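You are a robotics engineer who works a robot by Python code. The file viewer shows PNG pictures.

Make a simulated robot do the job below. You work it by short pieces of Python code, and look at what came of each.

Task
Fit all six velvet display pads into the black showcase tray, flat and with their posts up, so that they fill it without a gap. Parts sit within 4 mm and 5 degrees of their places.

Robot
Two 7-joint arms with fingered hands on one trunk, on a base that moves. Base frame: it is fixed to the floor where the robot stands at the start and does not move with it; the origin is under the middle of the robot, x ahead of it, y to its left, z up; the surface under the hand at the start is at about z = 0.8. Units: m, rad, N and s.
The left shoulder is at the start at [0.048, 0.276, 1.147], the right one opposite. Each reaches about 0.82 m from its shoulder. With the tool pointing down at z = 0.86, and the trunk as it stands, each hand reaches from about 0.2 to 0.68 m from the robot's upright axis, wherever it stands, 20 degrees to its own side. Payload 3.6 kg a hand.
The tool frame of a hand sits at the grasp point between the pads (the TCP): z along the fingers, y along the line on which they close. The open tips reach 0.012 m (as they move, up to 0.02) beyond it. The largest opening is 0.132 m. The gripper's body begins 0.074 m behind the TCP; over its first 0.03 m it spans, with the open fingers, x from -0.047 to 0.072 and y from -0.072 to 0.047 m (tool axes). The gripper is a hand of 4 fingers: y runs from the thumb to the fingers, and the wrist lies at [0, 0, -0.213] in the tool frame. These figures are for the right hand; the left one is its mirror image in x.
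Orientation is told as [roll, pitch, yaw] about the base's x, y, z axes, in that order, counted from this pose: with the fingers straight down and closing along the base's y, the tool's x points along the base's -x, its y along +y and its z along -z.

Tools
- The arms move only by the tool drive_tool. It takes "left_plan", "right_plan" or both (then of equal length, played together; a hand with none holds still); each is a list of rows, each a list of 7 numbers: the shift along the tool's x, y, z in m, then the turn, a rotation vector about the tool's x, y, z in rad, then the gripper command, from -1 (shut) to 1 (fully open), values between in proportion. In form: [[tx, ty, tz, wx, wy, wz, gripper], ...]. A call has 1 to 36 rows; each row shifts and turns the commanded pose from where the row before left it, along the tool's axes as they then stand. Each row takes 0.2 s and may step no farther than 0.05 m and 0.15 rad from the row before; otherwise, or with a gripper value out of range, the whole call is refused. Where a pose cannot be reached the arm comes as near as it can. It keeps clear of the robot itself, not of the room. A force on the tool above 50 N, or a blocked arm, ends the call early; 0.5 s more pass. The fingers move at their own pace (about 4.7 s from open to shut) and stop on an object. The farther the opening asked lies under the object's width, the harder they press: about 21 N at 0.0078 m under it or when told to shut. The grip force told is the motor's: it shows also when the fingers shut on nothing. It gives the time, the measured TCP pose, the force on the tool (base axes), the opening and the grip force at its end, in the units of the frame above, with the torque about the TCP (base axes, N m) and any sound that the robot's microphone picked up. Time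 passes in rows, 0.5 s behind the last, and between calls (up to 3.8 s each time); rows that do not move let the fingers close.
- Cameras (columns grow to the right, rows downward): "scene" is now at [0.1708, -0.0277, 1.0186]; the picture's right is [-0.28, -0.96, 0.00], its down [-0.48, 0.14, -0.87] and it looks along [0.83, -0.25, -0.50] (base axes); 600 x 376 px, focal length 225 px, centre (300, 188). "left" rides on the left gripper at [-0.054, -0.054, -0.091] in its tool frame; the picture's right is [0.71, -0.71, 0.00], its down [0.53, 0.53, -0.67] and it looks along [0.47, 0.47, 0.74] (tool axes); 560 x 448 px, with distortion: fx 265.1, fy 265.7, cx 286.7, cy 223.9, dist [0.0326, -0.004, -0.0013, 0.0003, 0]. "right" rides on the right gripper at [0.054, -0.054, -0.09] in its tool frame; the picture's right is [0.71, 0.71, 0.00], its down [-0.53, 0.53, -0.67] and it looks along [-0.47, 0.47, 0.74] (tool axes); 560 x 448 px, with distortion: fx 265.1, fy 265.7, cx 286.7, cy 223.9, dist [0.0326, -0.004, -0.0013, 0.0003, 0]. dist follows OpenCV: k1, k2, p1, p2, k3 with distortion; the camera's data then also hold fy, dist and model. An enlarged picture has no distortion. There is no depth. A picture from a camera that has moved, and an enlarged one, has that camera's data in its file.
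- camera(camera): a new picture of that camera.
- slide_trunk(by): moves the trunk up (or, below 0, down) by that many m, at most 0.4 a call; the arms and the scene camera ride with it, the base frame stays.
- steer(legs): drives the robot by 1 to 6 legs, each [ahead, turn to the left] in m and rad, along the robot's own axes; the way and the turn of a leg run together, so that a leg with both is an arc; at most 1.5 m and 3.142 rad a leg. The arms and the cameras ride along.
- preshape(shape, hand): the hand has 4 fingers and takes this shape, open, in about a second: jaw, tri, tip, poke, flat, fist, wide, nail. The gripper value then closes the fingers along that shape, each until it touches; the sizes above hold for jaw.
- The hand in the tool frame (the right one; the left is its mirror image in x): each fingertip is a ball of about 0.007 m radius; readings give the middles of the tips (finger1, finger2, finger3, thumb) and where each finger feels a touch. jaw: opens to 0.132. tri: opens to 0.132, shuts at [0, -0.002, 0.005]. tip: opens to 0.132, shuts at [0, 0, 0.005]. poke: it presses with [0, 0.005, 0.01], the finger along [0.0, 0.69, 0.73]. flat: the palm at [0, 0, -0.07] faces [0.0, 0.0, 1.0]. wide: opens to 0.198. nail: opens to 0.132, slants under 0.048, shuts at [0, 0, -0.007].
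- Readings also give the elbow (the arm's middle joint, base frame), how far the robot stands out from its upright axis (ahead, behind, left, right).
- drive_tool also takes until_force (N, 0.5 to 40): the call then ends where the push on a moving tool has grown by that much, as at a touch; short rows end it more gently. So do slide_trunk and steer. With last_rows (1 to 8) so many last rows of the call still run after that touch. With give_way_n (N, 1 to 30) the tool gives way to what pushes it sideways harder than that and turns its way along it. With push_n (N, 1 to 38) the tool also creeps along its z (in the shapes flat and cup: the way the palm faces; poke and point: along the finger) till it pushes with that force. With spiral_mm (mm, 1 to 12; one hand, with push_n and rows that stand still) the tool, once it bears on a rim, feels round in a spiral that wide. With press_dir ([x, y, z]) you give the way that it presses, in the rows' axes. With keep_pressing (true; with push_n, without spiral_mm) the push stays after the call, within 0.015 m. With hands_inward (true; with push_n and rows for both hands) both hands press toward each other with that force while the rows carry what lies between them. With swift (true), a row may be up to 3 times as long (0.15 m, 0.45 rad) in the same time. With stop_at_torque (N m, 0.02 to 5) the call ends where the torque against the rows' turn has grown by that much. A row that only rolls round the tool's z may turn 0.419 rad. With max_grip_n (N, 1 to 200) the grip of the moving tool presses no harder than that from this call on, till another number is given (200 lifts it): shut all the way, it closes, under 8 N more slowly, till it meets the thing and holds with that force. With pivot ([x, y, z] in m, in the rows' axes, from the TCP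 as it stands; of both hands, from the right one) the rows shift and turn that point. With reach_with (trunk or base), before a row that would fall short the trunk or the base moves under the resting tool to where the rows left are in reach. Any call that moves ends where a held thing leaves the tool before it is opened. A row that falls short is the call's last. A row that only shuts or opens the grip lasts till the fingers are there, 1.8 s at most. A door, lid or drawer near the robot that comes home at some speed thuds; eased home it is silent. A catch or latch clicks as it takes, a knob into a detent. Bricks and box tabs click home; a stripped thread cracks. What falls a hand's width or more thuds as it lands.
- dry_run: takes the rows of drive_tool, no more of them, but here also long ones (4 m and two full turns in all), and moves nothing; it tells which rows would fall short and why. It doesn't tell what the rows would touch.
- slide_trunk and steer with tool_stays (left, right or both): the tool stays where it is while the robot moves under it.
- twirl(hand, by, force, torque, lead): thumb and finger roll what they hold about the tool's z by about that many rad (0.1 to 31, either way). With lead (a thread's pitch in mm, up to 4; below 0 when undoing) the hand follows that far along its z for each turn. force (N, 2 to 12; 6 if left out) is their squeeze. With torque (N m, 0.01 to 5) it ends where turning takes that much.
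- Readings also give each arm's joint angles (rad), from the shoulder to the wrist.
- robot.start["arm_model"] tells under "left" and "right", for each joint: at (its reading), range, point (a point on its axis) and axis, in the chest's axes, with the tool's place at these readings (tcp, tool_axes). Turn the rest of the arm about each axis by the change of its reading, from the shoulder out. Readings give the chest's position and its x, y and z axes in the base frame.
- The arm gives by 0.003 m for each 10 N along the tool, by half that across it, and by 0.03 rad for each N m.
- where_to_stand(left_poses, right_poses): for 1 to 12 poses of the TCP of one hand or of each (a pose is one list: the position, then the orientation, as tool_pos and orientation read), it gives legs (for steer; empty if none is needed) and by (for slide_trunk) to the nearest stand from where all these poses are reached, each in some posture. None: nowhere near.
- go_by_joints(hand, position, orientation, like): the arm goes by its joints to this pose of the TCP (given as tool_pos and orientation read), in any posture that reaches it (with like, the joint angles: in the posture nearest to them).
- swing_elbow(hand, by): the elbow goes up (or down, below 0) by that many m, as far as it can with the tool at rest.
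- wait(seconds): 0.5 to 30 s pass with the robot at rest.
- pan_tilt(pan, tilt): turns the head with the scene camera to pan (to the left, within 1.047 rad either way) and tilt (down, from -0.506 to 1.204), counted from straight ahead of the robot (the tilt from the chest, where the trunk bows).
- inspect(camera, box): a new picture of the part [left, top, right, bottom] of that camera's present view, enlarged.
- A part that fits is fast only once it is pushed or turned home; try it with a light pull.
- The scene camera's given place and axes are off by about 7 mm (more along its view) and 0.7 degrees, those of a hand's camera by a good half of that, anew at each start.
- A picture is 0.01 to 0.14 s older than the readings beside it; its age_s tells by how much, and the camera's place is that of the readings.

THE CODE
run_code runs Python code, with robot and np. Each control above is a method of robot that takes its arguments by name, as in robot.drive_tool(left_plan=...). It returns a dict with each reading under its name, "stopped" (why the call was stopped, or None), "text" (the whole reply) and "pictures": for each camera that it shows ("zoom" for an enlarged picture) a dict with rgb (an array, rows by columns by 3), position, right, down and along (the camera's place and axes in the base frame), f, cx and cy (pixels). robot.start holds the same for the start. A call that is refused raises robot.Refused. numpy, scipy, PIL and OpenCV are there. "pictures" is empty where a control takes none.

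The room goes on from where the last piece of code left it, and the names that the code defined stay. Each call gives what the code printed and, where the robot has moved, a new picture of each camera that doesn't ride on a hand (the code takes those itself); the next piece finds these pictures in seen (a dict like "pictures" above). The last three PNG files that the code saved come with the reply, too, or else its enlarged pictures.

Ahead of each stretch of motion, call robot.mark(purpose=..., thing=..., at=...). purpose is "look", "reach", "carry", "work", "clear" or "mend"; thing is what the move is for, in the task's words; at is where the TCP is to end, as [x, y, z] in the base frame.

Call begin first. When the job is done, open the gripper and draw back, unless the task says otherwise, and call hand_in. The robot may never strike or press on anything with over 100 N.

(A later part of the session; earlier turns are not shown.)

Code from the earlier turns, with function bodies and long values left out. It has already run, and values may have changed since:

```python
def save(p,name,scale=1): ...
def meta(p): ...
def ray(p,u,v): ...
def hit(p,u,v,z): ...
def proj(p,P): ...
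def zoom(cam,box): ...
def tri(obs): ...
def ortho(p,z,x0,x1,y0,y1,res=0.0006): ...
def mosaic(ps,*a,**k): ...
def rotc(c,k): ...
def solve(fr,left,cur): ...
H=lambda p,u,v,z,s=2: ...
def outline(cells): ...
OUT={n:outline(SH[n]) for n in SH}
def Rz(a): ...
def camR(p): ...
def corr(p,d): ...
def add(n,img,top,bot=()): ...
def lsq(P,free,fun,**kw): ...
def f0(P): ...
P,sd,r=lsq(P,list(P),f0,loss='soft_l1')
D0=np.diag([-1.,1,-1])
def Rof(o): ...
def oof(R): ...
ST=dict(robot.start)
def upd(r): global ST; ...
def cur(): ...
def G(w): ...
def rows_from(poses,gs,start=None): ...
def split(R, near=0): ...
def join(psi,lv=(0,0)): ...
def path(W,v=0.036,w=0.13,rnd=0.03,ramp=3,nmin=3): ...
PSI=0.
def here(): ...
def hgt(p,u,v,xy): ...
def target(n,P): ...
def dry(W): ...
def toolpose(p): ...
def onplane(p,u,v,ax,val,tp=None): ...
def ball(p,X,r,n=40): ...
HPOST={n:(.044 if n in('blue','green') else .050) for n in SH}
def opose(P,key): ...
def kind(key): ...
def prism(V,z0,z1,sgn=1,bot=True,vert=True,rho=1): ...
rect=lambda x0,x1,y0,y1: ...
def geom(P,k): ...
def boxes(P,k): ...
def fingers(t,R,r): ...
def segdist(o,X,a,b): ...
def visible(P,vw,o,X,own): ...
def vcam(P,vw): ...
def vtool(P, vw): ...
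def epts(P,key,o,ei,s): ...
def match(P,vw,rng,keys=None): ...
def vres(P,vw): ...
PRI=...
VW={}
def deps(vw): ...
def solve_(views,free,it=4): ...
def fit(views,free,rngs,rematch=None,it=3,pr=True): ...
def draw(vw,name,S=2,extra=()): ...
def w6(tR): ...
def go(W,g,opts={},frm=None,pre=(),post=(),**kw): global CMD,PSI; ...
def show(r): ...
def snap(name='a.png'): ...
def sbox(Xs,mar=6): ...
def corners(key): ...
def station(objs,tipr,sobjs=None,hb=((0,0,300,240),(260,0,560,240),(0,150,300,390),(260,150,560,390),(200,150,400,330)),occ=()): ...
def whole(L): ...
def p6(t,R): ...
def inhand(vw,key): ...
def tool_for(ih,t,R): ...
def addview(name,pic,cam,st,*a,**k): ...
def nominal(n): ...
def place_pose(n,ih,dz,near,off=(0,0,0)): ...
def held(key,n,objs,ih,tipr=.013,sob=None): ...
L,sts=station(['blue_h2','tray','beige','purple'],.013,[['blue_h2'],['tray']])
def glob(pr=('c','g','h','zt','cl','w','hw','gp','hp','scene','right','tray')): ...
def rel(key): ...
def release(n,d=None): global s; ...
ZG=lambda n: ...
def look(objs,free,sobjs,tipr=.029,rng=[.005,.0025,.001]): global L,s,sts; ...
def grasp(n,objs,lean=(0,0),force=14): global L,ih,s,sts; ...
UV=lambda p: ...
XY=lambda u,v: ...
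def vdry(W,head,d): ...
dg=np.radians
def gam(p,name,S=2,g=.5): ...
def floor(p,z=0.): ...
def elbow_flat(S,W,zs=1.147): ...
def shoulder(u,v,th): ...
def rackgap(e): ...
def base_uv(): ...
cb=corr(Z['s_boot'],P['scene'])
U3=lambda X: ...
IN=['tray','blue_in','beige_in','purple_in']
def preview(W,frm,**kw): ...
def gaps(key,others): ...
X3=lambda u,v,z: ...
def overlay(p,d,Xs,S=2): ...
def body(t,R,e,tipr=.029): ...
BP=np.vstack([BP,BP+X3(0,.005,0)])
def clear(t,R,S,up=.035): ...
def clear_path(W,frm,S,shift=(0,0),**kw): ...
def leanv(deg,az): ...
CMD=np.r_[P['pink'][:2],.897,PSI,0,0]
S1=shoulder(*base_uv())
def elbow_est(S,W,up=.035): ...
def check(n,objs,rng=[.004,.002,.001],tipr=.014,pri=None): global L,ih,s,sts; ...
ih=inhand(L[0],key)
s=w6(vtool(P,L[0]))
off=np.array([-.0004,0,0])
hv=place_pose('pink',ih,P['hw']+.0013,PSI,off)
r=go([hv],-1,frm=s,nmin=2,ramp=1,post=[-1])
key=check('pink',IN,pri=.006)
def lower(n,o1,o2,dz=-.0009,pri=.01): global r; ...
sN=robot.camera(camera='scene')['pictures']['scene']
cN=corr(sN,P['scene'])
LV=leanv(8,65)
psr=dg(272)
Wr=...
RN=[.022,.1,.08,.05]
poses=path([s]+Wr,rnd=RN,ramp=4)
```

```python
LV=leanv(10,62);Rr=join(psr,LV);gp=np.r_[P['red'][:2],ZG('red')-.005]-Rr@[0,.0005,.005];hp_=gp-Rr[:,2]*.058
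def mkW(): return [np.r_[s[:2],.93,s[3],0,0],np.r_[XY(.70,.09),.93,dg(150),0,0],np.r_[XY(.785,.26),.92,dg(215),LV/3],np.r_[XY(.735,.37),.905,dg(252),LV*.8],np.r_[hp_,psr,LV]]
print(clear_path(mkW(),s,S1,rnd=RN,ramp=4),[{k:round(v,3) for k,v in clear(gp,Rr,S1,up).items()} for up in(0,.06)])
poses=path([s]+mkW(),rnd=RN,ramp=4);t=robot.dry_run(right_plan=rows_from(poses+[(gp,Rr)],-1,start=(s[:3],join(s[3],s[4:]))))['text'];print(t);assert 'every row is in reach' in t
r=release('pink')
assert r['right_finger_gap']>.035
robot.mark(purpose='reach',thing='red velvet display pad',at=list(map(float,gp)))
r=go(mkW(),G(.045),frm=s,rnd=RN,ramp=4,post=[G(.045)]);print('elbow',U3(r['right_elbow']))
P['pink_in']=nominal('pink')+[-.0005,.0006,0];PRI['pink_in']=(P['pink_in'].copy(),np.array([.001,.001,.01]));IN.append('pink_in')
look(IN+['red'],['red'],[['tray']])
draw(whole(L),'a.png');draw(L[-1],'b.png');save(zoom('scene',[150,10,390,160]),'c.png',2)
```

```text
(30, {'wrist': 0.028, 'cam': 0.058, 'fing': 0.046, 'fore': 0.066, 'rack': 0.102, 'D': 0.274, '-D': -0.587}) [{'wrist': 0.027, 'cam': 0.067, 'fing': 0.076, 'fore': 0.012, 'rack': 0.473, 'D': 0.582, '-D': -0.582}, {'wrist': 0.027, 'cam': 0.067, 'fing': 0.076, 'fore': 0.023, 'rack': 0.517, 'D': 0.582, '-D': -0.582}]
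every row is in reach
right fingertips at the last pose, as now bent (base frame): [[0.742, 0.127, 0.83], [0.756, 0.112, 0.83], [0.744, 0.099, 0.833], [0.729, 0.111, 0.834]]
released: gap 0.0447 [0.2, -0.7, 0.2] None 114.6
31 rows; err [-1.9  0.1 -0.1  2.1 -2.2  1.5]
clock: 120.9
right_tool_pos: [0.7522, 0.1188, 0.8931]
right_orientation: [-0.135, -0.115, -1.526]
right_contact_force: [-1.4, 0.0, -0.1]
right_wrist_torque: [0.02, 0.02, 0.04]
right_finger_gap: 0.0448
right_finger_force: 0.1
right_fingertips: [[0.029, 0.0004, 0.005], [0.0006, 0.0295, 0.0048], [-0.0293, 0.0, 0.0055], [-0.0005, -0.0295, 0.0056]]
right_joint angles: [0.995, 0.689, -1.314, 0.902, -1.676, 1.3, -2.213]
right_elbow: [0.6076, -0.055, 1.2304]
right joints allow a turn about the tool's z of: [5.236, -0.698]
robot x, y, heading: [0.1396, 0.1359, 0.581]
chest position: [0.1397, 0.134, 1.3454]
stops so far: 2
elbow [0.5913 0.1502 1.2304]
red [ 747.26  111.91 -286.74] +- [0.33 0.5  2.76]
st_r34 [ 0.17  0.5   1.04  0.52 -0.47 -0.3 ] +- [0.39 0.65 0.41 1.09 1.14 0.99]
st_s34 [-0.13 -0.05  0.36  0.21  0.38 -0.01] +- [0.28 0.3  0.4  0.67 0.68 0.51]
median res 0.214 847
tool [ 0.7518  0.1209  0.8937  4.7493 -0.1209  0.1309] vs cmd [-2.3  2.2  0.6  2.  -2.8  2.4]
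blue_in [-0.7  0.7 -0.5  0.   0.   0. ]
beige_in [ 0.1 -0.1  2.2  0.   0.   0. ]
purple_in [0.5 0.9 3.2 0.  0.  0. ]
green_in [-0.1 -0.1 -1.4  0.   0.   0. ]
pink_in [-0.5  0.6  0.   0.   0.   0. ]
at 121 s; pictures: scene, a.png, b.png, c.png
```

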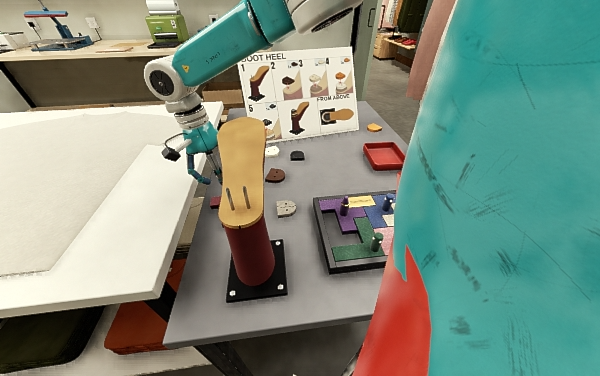

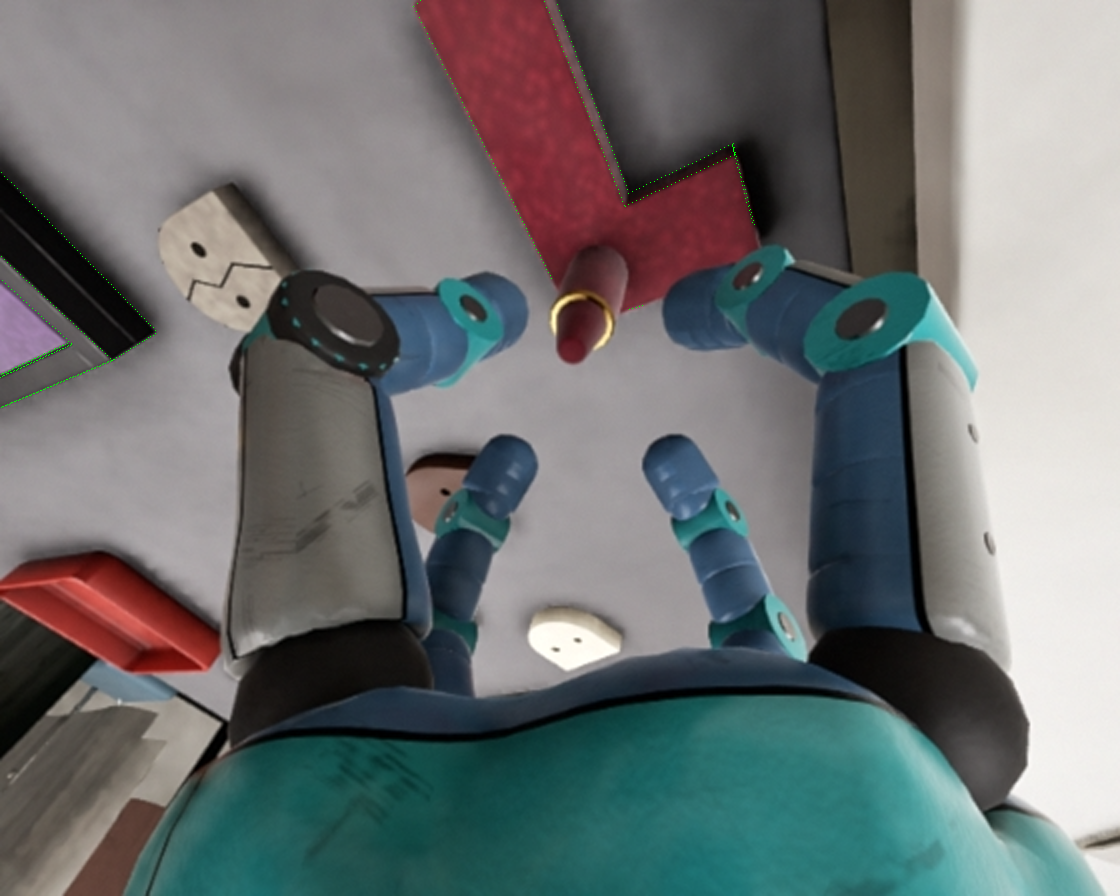

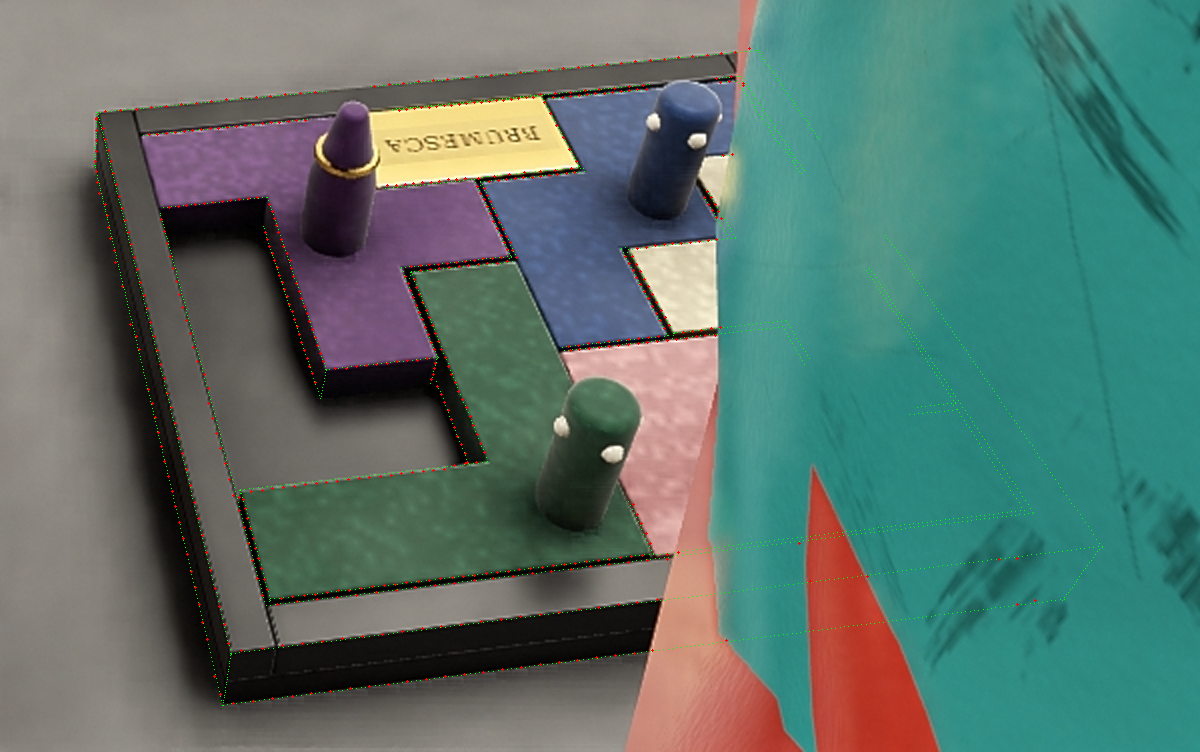

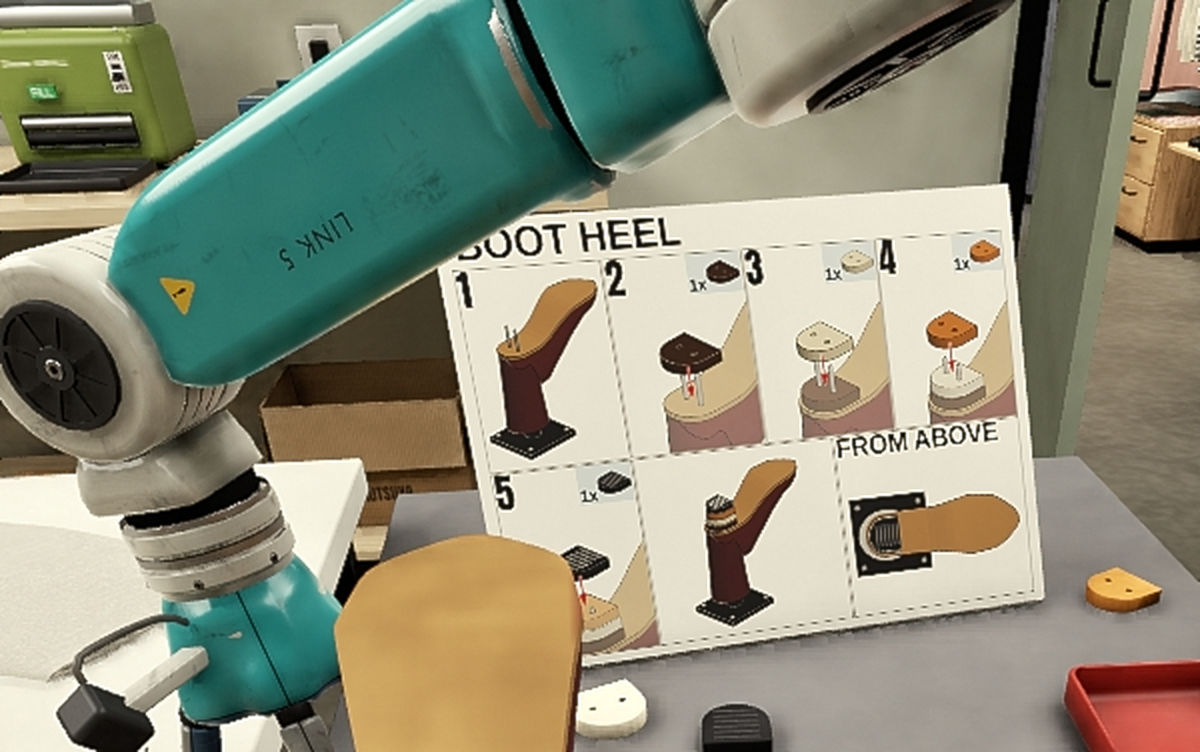

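```python
zf=zoom('scene',[150,10,390,160]);c=corr(zf,P['scene']);t,R=vtool(P,L[0]);w=t-R[:,2]*.213;E=np.array(ST['right_elbow']);a=(E-w)/np.linalg.norm(E-w)
for uv in[(230,380),(350,312),(480,245),(610,180),(160,170),(400,2)]:
    d=ray(c,uv[0]/2,uv[1]/2);n=np.cross(d,a);n/=np.linalg.norm(n);print(uv,'offset from axis',round(float((c['position']-w)@n),4),U3(n))
for uv in[(335,622),(352,575),(420,545),(480,535),(540,547),(575,580)]:print('toe rim',U3(H(c,*uv,1.031)),U3(H(c,*uv,1.026)))
for deg in(10,12):
    Rr=join(psr,leanv(deg,62));gp=np.r_[P['red'][:2],ZG('red')-.004]-Rr@[0,.0005,.005];w=gp-Rr[:,2]*.213;e,D_=elbow_est(S1,U3(w),-.003);E=X3(*e);a=(E-w)/np.linalg.norm(E-w)
    b=np.cross(a,Rr[:,2]);b/=np.linalg.norm(b);n=np.cross(a,b);Q=BP-w;m=(Q@a>0)
    print(deg,e,D_,'box clearance',np.hypot(np.maximum(np.abs(Q[m]@b)-.03,0),np.maximum(np.abs(Q[m]@n)-.034,0)).min(),dry([[*gp,psr,*leanv(deg,62)]])['text'][:60])
save(zf,'c.png')
```

```text
(230, 380) offset from axis 0.029 [-0.1276 -0.414  -0.9013]
(350, 312) offset from axis 0.0299 [-0.13   -0.4131 -0.9014]
(480, 245) offset from axis 0.0323 [-0.1362 -0.4108 -0.9015]
(610, 180) offset from axis 0.0349 [-0.1428 -0.4083 -0.9016]
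(160, 170) offset from axis -0.0295 [ 0.0219 -0.4636 -0.8858]
(400, 2) offset from axis -0.0271 [ 0.0156 -0.4617 -0.8869]
toe rim [0.6003 0.3238 1.031 ] [0.6104 0.3266 1.026 ]
toe rim [0.6378 0.3232 1.031 ] [0.6488 0.3259 1.026 ]
toe rim [0.6613 0.3003 1.031 ] [0.673  0.3024 1.026 ]
toe rim [0.6674 0.2773 1.031 ] [0.6793 0.2788 1.026 ]
toe rim [0.6525 0.2533 1.031 ] [0.664  0.2541 1.026 ]
toe rim [0.6214 0.2399 1.031 ] [0.632  0.2404 1.026 ]
10 [0.571  0.1679 1.1966] 0.5820709028295015 box clearance 0.016121141308804765 every row is in reach
right fingertips at the last pose, as 
12 [0.5629 0.1815 1.196 ] 0.5888351610329721 box clearance 0.018773139330789834 every row is in reach
right fingertips at the last pose, as
at 121 s; pictures: scene, c.png
```

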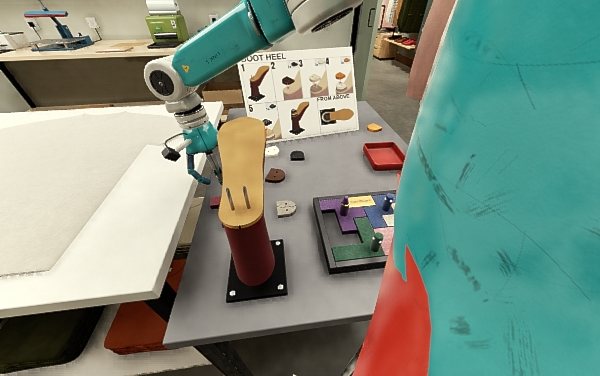

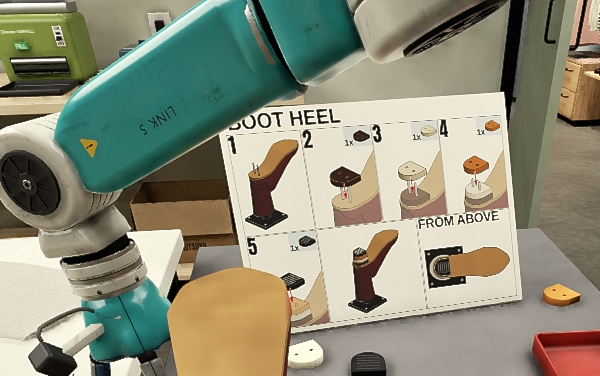

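```python
Rr=join(psr,LV);gp=np.r_[P['red'][:2],ZG('red')-.005]-Rr@[0,.0005,.005]
fr=CMD+.7*(s-CMD)
r=go([np.r_[gp-Rr[:,2]*.035,psr,LV],np.r_[gp,psr,LV]],G(.045),opts=dict(max_grip_n=15),frm=fr,post=[-1,-1],v=.016,ramp=2);print('elbow',U3(r['right_elbow']))
key='red_h0';P[key]=np.r_[P['red'],P['zt'],0,0]
L,sts=station([key]+IN,.014,[['tray']]);fit(L,[key]+sts,[.008,.004,.002,.001])
ih=inhand(L[0],key);s=w6(vtool(P,L[0]));print('in hand',p6(ih[0],D0@ih[1]),'tool',s,np.round((s-CMD)*1000,1))
draw(whole(L),'a.png');save(zoom('scene',[150,40,350,165]),'c.png',2)
```

```text
8 rows; err [-1.4 -1.4 -2.9  1.1 -2.   1.6]
clock: 124.3
right_tool_pos: [0.746, 0.1111, 0.8332]
right_orientation: [-0.135, -0.115, -1.527]
right_contact_force: [0.4, 0.2, 1.0]
right_mean force: [0.12, -0.15, 0.26]
right_wrist_torque: [0.02, -0.02, -0.01]
right_finger_gap: 0.0166
right_finger_force: 10.8
right_fingertips: [[0.0149, 0.0, 0.0039], [-0.0003, 0.013, 0.0048], [-0.0123, -0.0003, 0.0044], [-0.0002, -0.015, 0.0054]]
right_touch: [[0.0116, -0.0012, 0.0043], [0.0009, 0.0085, 0.0054], [-0.0089, -0.001, 0.0049], [0.001, -0.0107, 0.0048]]
right_joint angles: [0.934, 0.553, -1.325, 0.654, -1.677, 1.203, -2.337]
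right_elbow: [0.5884, -0.0306, 1.1963]
right joints allow a turn about the tool's z of: [5.411, -0.524]
robot x, y, heading: [0.1396, 0.1359, 0.581]
chest position: [0.1398, 0.1341, 1.3454]
stops so far: 2
elbow [0.5651 0.1668 1.1963]
red_h0 [ 771.11   67.37 -461.75  684.53 -382.61  756.2 ] +- [  35.64   53.78  181.5   178.87  408.15 1238.45]
st_r35 [-0.9   0.24 -0.03  0.04  0.12 -0.28] +- [0.41 0.97 0.61 1.15 1.19 1.16]
st_s35 [-0.18 -0.07  0.3   0.14  0.34 -0.  ] +- [0.28 0.3  0.4  0.67 0.68 0.51]
median res 0.246 644
in hand [-0.0291  0.0433  1.0935  0.15   -0.6306 -0.2494] tool [ 0.7465  0.1129  0.8346  4.7488 -0.12    0.1306] [-1.   0.4 -1.4  1.5 -1.9  2.1]
at 124 s; pictures: scene, a.png, c.png
```

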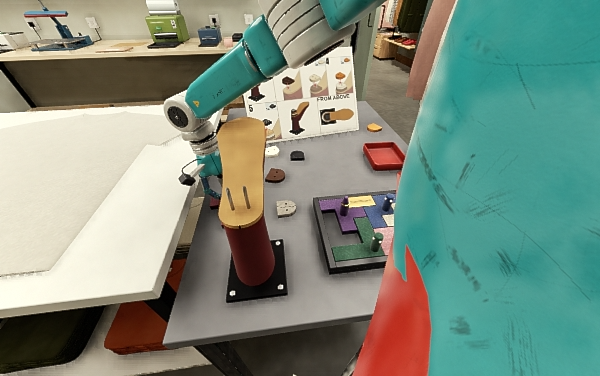

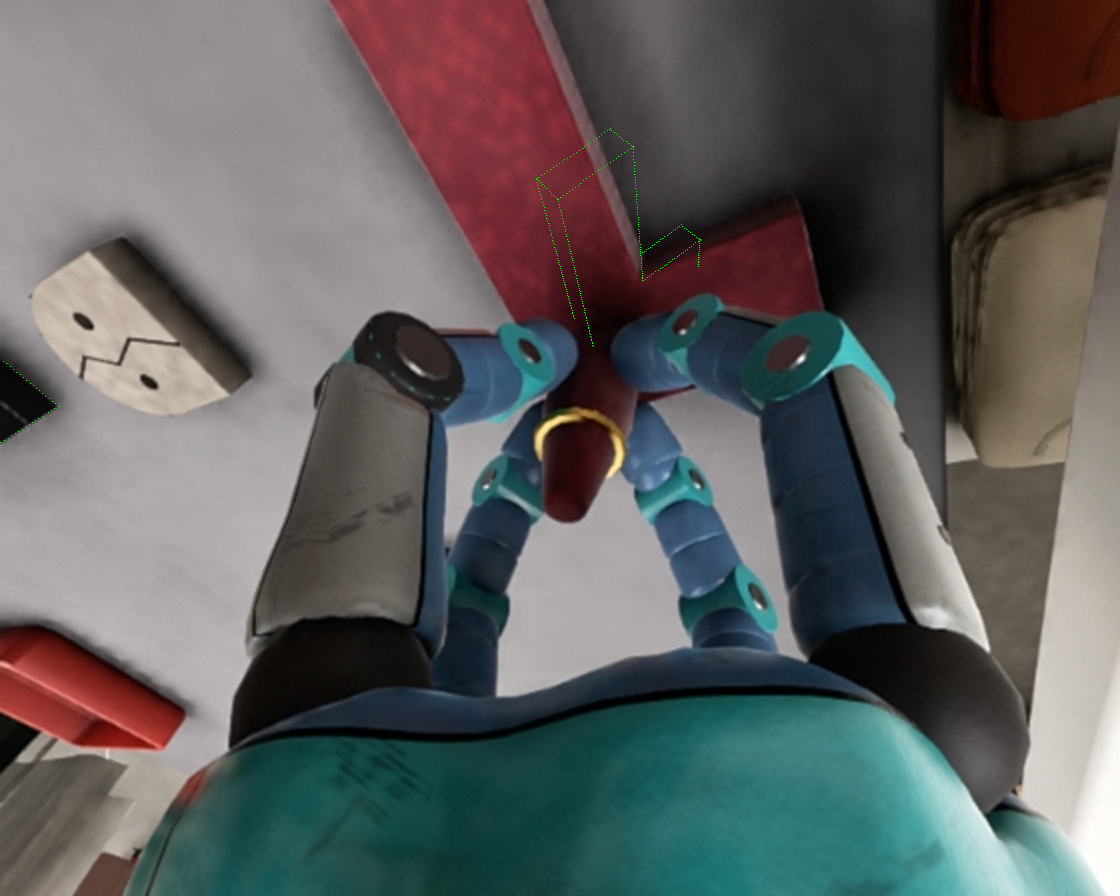

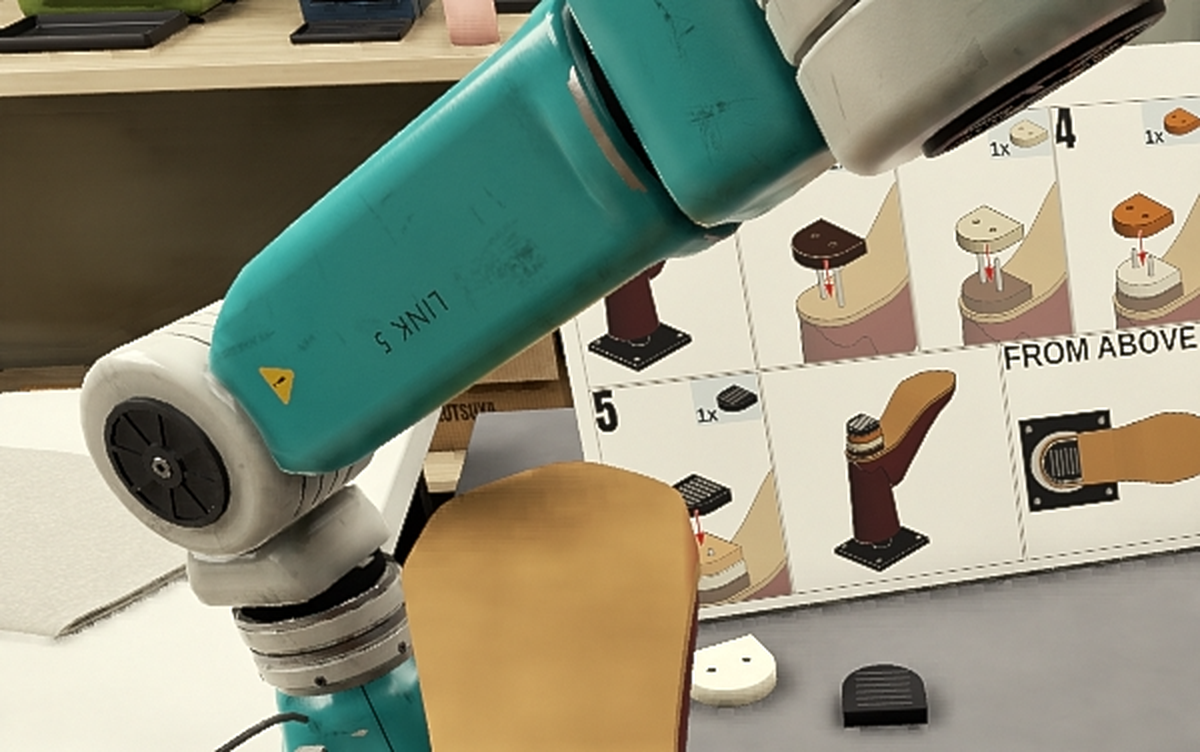

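```python
P[key]=np.r_[P['red'],P['zt'],0,0];PRI[key]=(P[key].copy(),np.array([.003,.003,.04,.001,.02,.02]))
for k in sts:P[k]=np.zeros(6)
fit(L,[key]+sts,[.0025,.002,.001])
ih=inhand(L[0],key);s=w6(vtool(P,L[0]));print('in hand',p6(ih[0],D0@ih[1]),'tool',s);draw(whole(L),'c.png')
assert abs(P[key][3]-P['zt'])<.003 and abs(P[key][2]-P['red'][2])<.1
def wp(u,v,z,dl,b): return np.r_[XY(u,v),z,b[3]+dg(dl),(Rz(dg(dl))@np.r_[b[4:],0])[:2]]
su,sv=UV(s)
W=[wp(su+.003,sv+.004,.885,0,s),wp(.735,.36,.90,-20,s),wp(.772,.26,.925,-60,s),wp(.735,.165,.938,-95,s),wp(.66,.115,.94,-130,s)];RN=[.025,.04,.06,.06]
n,cp=clear_path(W,s,S1,rnd=RN);print(n,cp)
poses=path([s]+W,rnd=RN);t=robot.dry_run(right_plan=rows_from(poses,-1,start=(s[:3],join(s[3],s[4:]))))['text'];print(t)
V,N=OUT['red'];Vp=np.c_[V*P['c'],np.zeros(len(V))]
ext=np.array([[U3(x) for x in t_+(ih[0]+Vp@ih[1].T)@R_.T] for t_,R_ in poses]);print('pad max v',ext[...,1].max(1).round(3),'min z',ext[...,2].min(1).round(3))
print([round(clear(t_,R_,S1,0)['fore'],3) for t_,R_ in poses[:8]])
assert 'every row is in reach' in t and cp['wrist']>.02 and cp['cam']>.03 and ext[...,1].max()<.425
robot.mark(purpose='carry',thing='red velvet display pad',at=[*map(float,target('red',P)[:2]),.847])
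r=go(W,-1,frm=s,rnd=RN);print('elbow',U3(r['right_elbow']))
key=check('red',IN,rng=[.005,.003,.002,.001],pri=.08);draw(L[-2],'b.png');draw(whole(L),'a.png')
```

```text
red_h0 [ 745.93  112.64 -282.32  800.99  -12.12  -10.47] +- [0.45 0.87 4.49 0.63 9.08 9.18]
st_r35 [-0.94 -0.06 -0.26 -0.05  0.24 -0.33] +- [0.4  0.88 0.53 1.14 1.18 1.15]
st_s35 [-0.19 -0.09  0.3   0.17  0.33  0.02] +- [0.28 0.3  0.4  0.67 0.68 0.51]
median res 0.206 721
in hand [0.0039 0.004  1.2507 0.0329 0.1451 0.1026] tool [ 0.7464  0.1126  0.8344  4.7488 -0.12    0.1307]
22 {'wrist': 0.028, 'cam': 0.059, 'fing': 0.051, 'fore': 0.02, 'rack': 0.151, 'D': 0.401, '-D': -0.595}
every row is in reach
right fingertips at the last pose, as now bent (base frame): [[0.672, -0.121, 0.934], [0.652, -0.122, 0.933], [0.65, -0.104, 0.936], [0.67, -0.101, 0.937]]
pad max v [0.406 0.408 0.409 0.412 0.411 0.402 0.386 0.376 0.365 0.352 0.338 0.322 0.304 0.285 0.266 0.251 0.238 0.227 0.215 0.202 0.195 0.193] min z [0.803 0.82  0.85  0.858 0.863 0.868 0.872 0.877 0.881 0.886 0.89  0.893 0.896 0.899 0.901 0.903 0.904 0.904 0.905 0.905 0.905 0.905]
[0.013, 0.028, 0.054, 0.065, 0.075, 0.081, 0.085, 0.091]
22 rows; err [-0.7 -0.8  0.2  6.1  3.3 -0.1]
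clock: 129.2
right_tool_pos: [0.66, -0.1118, 0.9402]
right_orientation: [-0.139, -0.116, 2.494]
right_contact_force: [-0.1, 0.4, -0.2]
right_wrist_torque: [-0.04, 0.03, -0.02]
right_finger_gap: 0.0175
right_finger_force: 10.6
right_fingertips: [[0.0149, -0.0003, 0.0054], [-0.0003, 0.013, 0.0048], [-0.0123, -0.0003, 0.0044], [-0.0002, -0.015, 0.0054]]
right_touch: [[0.0107, -0.0009, 0.0043], [0.0009, 0.0094, 0.0043], [-0.0086, -0.0008, 0.0049], [0.0006, -0.0115, 0.004]]
right_joint angles: [0.421, 1.62, -1.154, 1.885, -1.616, 0.688, 0.017]
right_elbow: [0.5293, -0.3188, 1.3491]
right joints allow a turn about the tool's z of: [2.967, -2.967]
robot x, y, heading: [0.1396, 0.1359, 0.581]
chest position: [0.1395, 0.1339, 1.3454]
stops so far: 2
elbow [ 0.6052 -0.1246  1.3491]
red_h20 [  660.92  -110.09 -2554.69   906.43    49.9     19.91] +- [0.18 0.18 2.47 0.18 4.06 2.82]
st_r36 [-0.33  0.24  0.77  1.2   0.74 -0.73] +- [0.27 0.24 0.29 1.   0.92 0.81]
st_s36 [-0.1  -0.01  0.2  -0.11  0.39 -0.07] +- [0.27 0.3  0.39 0.66 0.67 0.5 ]
median res 0.27 966
in hand [0.0031 0.003  1.2438 0.0328 0.1132 0.0696] 
tool [ 0.6605 -0.1118  0.9394  2.4831  0.1821  0.0057] vs cmd [-0.2 -0.8 -0.6  3.2  4.8 -2.2] 
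rel to place (u,v,yaw,z,rx,ry) [160.2   3.4 925.4  94.   40.5  35.3]
at 129 s; pictures: scene, c.png, b.png, a.png
```

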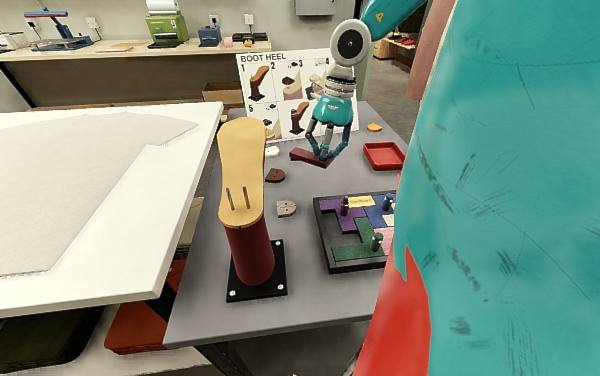

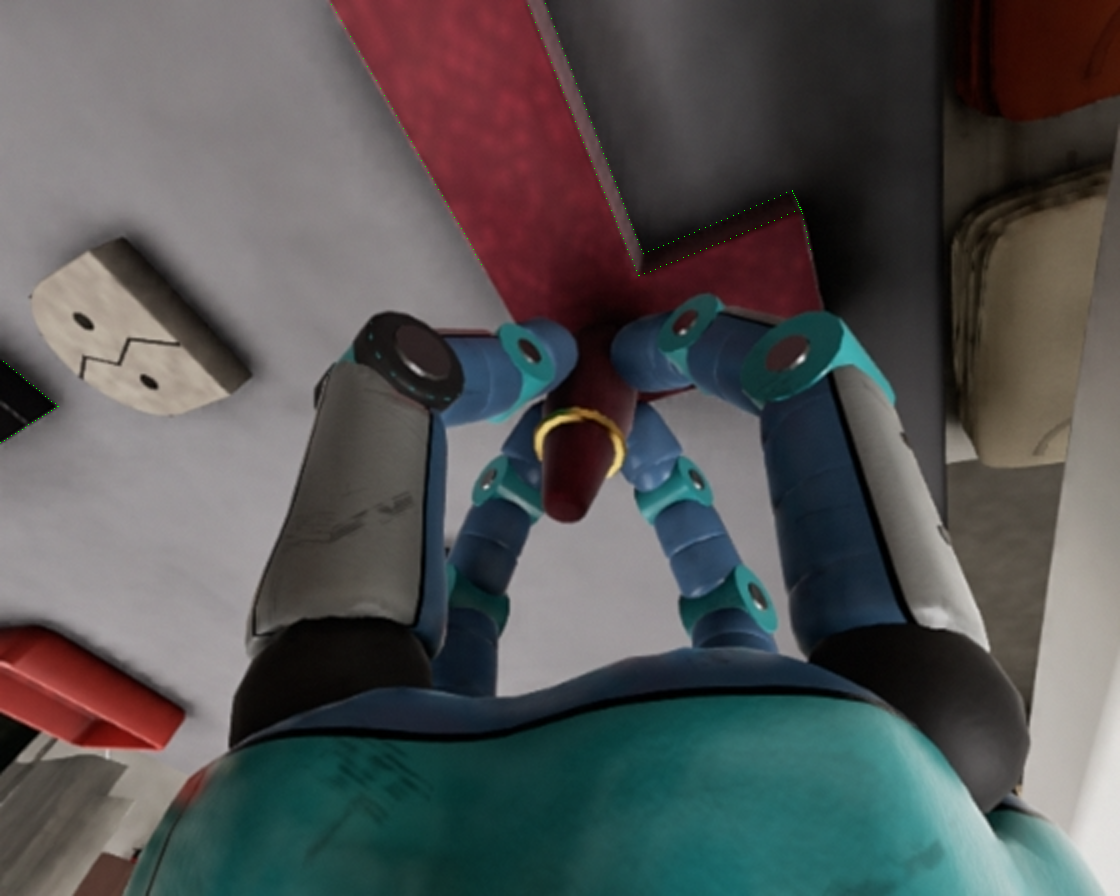

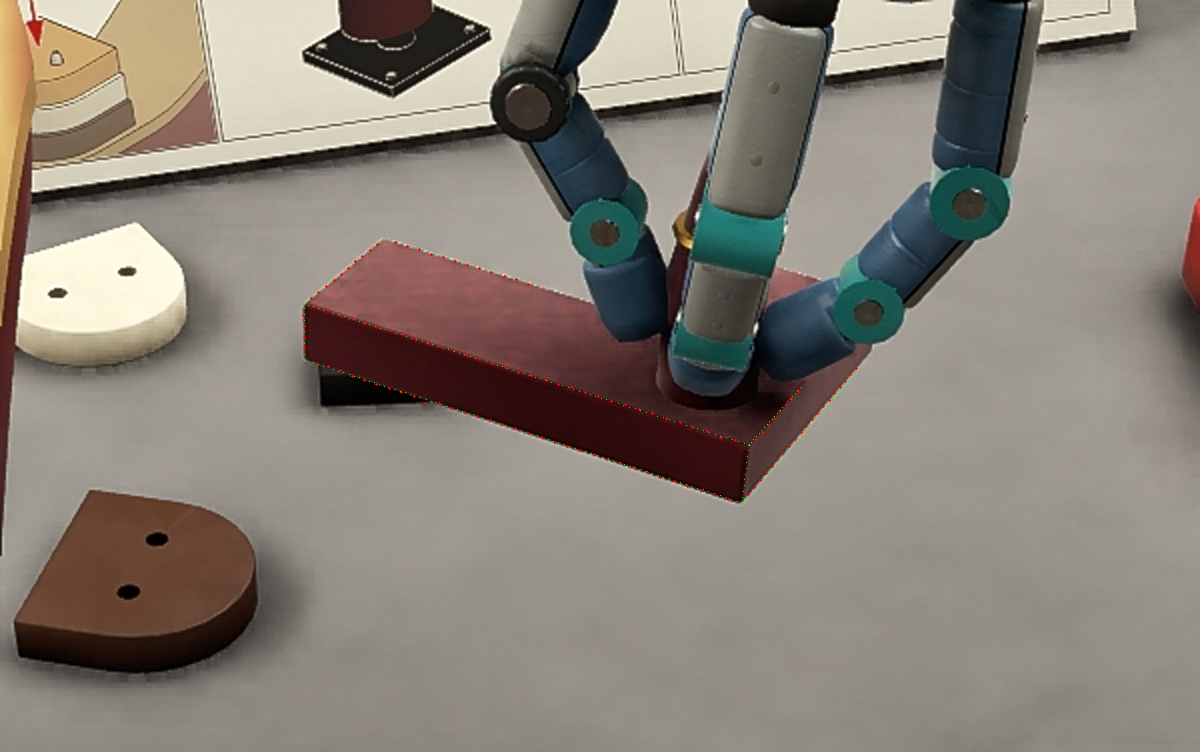

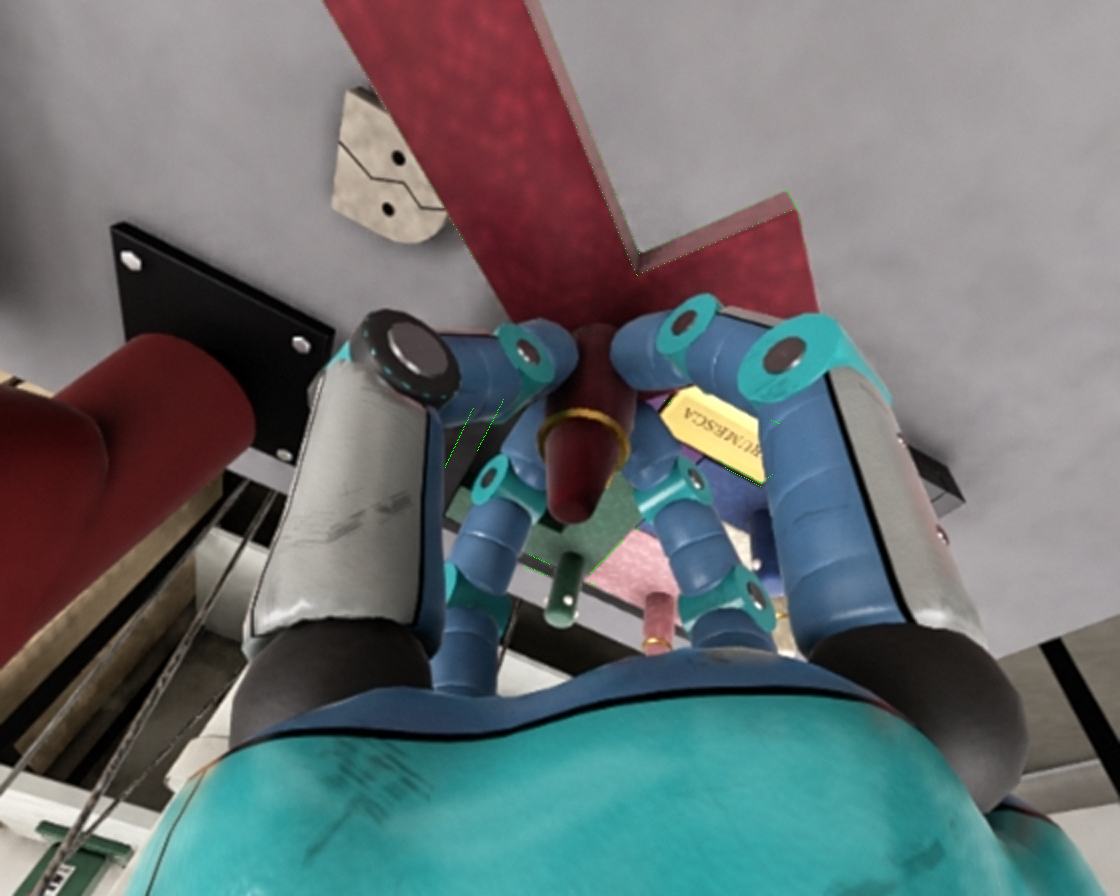

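```python
off=np.array([.0002,.0004,.002])
hv=place_pose('red',ih,P['hw']+.005,dg(89),off);print(hv)
W=[np.r_[hv[:2],.93,hv[3:]],hv]
n,cp=clear_path(W,s,S1,rnd=.018,ramp=5);print(n,cp)
poses=path([s]+W,rnd=.018,ramp=5);h2=place_pose('red',ih,-.001,dg(89),off)
t=robot.dry_run(right_plan=rows_from(poses+[(h2[:3],join(h2[3],h2[4:]))],-1,start=(s[:3],join(s[3],s[4:]))))['text'];print(t)
for n_ in('green','purple'):
    a,B=opose(P,n_+'_in');Q=np.array([a+[0,0,P['h']+z] for z in np.linspace(0,HPOST[n_]-.005,10)])
    print(n_,'post gap (open fingers)',min(np.linalg.norm(np.linspace(x,y,8)[:,None]-Q,axis=-1).min()-q-.011 for x,y,q in fingers(h2[:3],join(h2[3],h2[4:]),.029)[:12]))
assert 'every row is in reach' in t and min(cp[k] for k in('wrist','cam','fing','fore','rack'))>.03
r=go(W,-1,frm=s,rnd=.018,ramp=5,post=[-1]);print('elbow',U3(r['right_elbow']))
key=check('red',IN,pri=.04);print(gaps(key,IN));draw(L[-2],'b.png');draw(whole(L),'a.png')
```

```text
[ 0.5083 -0.059   0.864   1.5613  0.0686 -0.1139]
14 {'wrist': 0.086, 'cam': 0.11, 'fing': 0.068, 'fore': 0.18, 'rack': 0.128, 'D': 0.28, '-D': -0.401}
every row is in reach
right fingertips at the last pose, as now bent (base frame): [[0.509, -0.075, 0.839], [0.496, -0.06, 0.838], [0.509, -0.047, 0.841], [0.524, -0.06, 0.841]]
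green post gap (open fingers) 0.02736453088106638
purple post gap (open fingers) 0.029556401615056415
15 rows; err [ 0.9  0.6  0.2 -1.1 -2.6  1.3]
clock: 132.7
right_tool_pos: [0.5092, -0.0584, 0.8642]
right_orientation: [-0.112, -0.067, 1.564]
right_contact_force: [0.4, -0.1, 0.0]
right_wrist_torque: [0.01, 0.01, -0.01]
right_finger_gap: 0.0167
right_finger_force: 10.3
right_fingertips: [[0.0149, -0.0003, 0.0054], [-0.0003, 0.013, 0.0048], [-0.0123, -0.0003, 0.0044], [-0.0002, -0.015, 0.0054]]
right_touch: [[0.011, -0.0016, 0.0044], [0.0012, 0.0092, 0.0057], [-0.0083, -0.0006, 0.0045], [0.0009, -0.0105, 0.0035]]
right_joint angles: [0.113, 1.279, -1.114, 2.218, -2.656, 1.03, 1.782]
right_elbow: [0.4988, -0.3137, 1.2348]
right joints allow a turn about the tool's z of: [2.269, -5.411]
robot x, y, heading: [0.1396, 0.1359, 0.581]
chest position: [0.1394, 0.1343, 1.3441]
stops so far: 2
elbow [ 0.5747 -0.13    1.2348]
red_h21 [ 511.49  -60.13 2805.57  829.88  -25.7    -9.03] +- [0.2  0.16 2.31 0.18 8.12 6.51]
st_r37 [-0.33  0.07 -0.92  0.67  0.02  1.22] +- [0.18 0.17 0.2  1.09 1.02 0.96]
st_s37 [-0.23 -0.19  0.38  0.12  0.59  0.44] +- [0.3  0.29 0.38 0.66 0.71 0.48]
median res 0.212 704
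in hand [0.0035 0.0029 1.2451 0.0332 0.1022 0.0953] 
tool [ 0.5106 -0.0589  0.8633  1.5623  0.0687 -0.1121] vs cmd [ 2.3  0.1 -0.7  0.9  0.1  1.7] 
rel to place (u,v,yaw,z,rx,ry) [  2.6   0.9   2.5  17.5 -21.2 -17.1]
{'left': 0.05, 'purple_in': -1.16, 'green_in': 2.0}
at 133 s; pictures: scene, b.png, a.png
```

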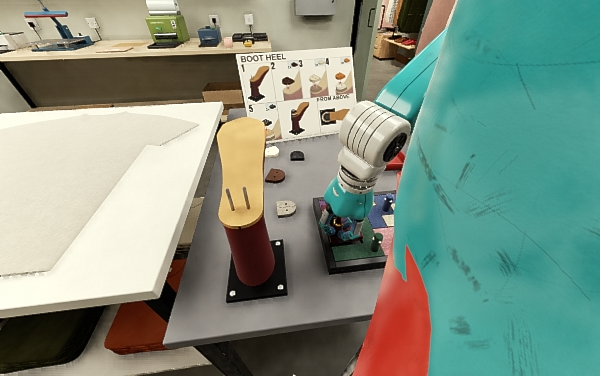

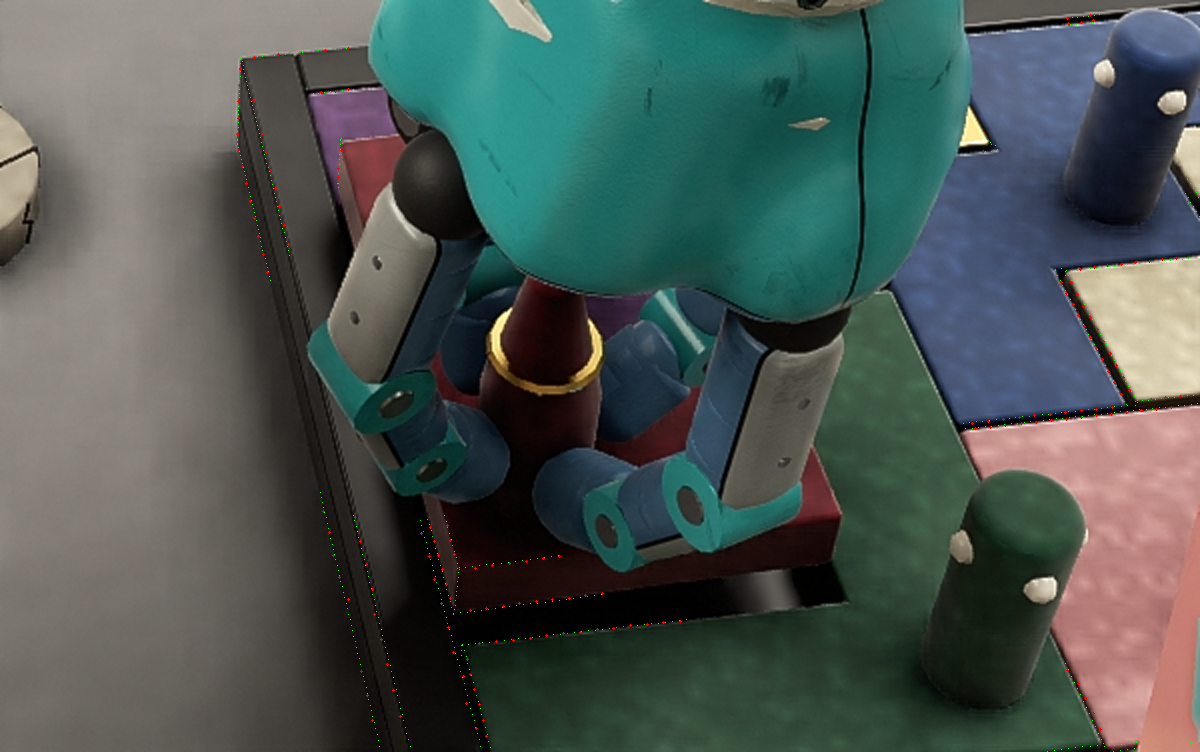

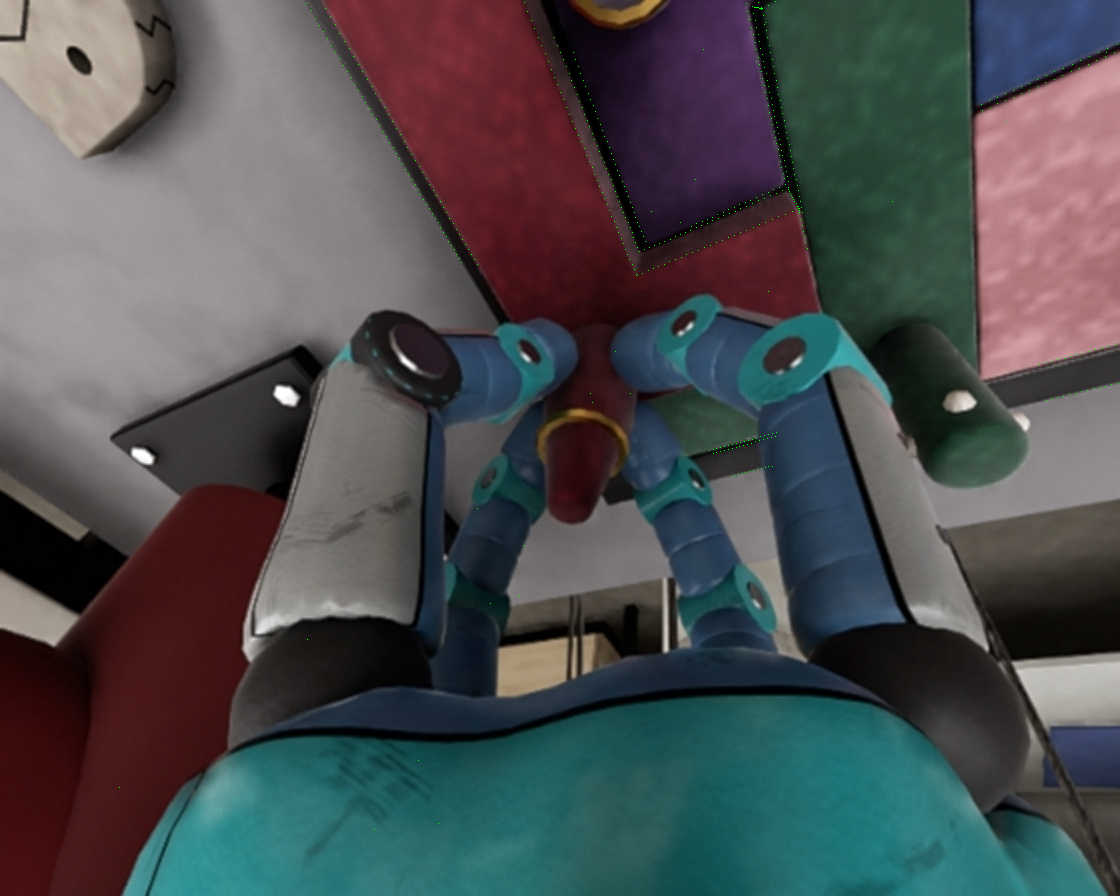

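```python
def fingers(t,R,r):
    mid=np.array([np.interp(r,[.015,.029,.072],[.048,.056,.063]),-.034]);dis=np.array([np.interp(r,[.015,.029,.072],[.030,.043,.070]),np.interp(r,[.015,.029,.072],[-.009,-.009,-.013])])
    C=[]
    for d in([1,0],[0,1],[-1,0],[0,-1]):
        J=[np.r_[np.array(d)*a,z] for a,z in[(.036,-.072),mid,dis,(r,.005)]]
        for a,b,q in zip(J,J[1:],(.0105,.0105,.009)):C.append((t+R@a,t+R@b,q))
    for a,b in[([.036,0],[0,-.036]),([.036,0],[0,.036]),([-.036,0],[0,-.036]),([-.036,0],[0,.036]),([-.036,0],[.036,0]),([0,-.036],[0,.036])]:C.append((t+R@np.r_[a,-.082],t+R@np.r_[b,-.082],.0135))
    C.append((t+R@[0,0,-.108],t+R@[0,0,-.22],.036))
    return C
ih20=inhand(VW['r36_0'],'red_h20');t,R=vtool(P,L[0]);PRI[key]=(p6(t+R@ih20[0],R@ih20[1]),np.array([.002,.002,.01,.0006,.008,.008]))
L[-2]['clicks']=[(key,(-2.5,-.5),1,(340,140)),(key,(.5,1.5),1,(842,516)),(key,(.5,1.5),0,(833,563)),(key,(.5,-.5),0,(455,612))]
L.append(addview('r37_x',zoom('right',[150,0,430,224]),'right','st_r37',[key]+IN,.014))
fit(L,[key]+sts,[.0015,.001,.0008]);print(rel(key),gaps(key,IN));ih=inhand(L[0],key);print(p6(ih[0],D0@ih[1]))
s=w6(vtool(P,L[0]))
draw(L[-1],'a.png');draw(L[-3],'b.png')
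```

```text
red_h21 [ 511.19  -60.   2809.25  830.23  -14.95    2.12] +- [0.11 0.09 1.41 0.14 4.64 2.99]
st_r37 [-0.32  0.16 -0.97  0.34  0.36  2.04] +- [0.16 0.16 0.14 1.02 0.93 0.81]
st_s37 [-0.22 -0.49  0.61  0.67  0.86  0.65] +- [0.28 0.28 0.36 0.63 0.67 0.45]
median res 0.213 991
[  2.3   0.9   6.2  17.8 -14.8  -3. ] {'left': -0.27, 'purple_in': -0.98, 'green_in': 1.96}
[0.0034 0.003  1.2469 0.0327 0.1132 0.0843]
at 133 s; pictures: a.png, b.png
```

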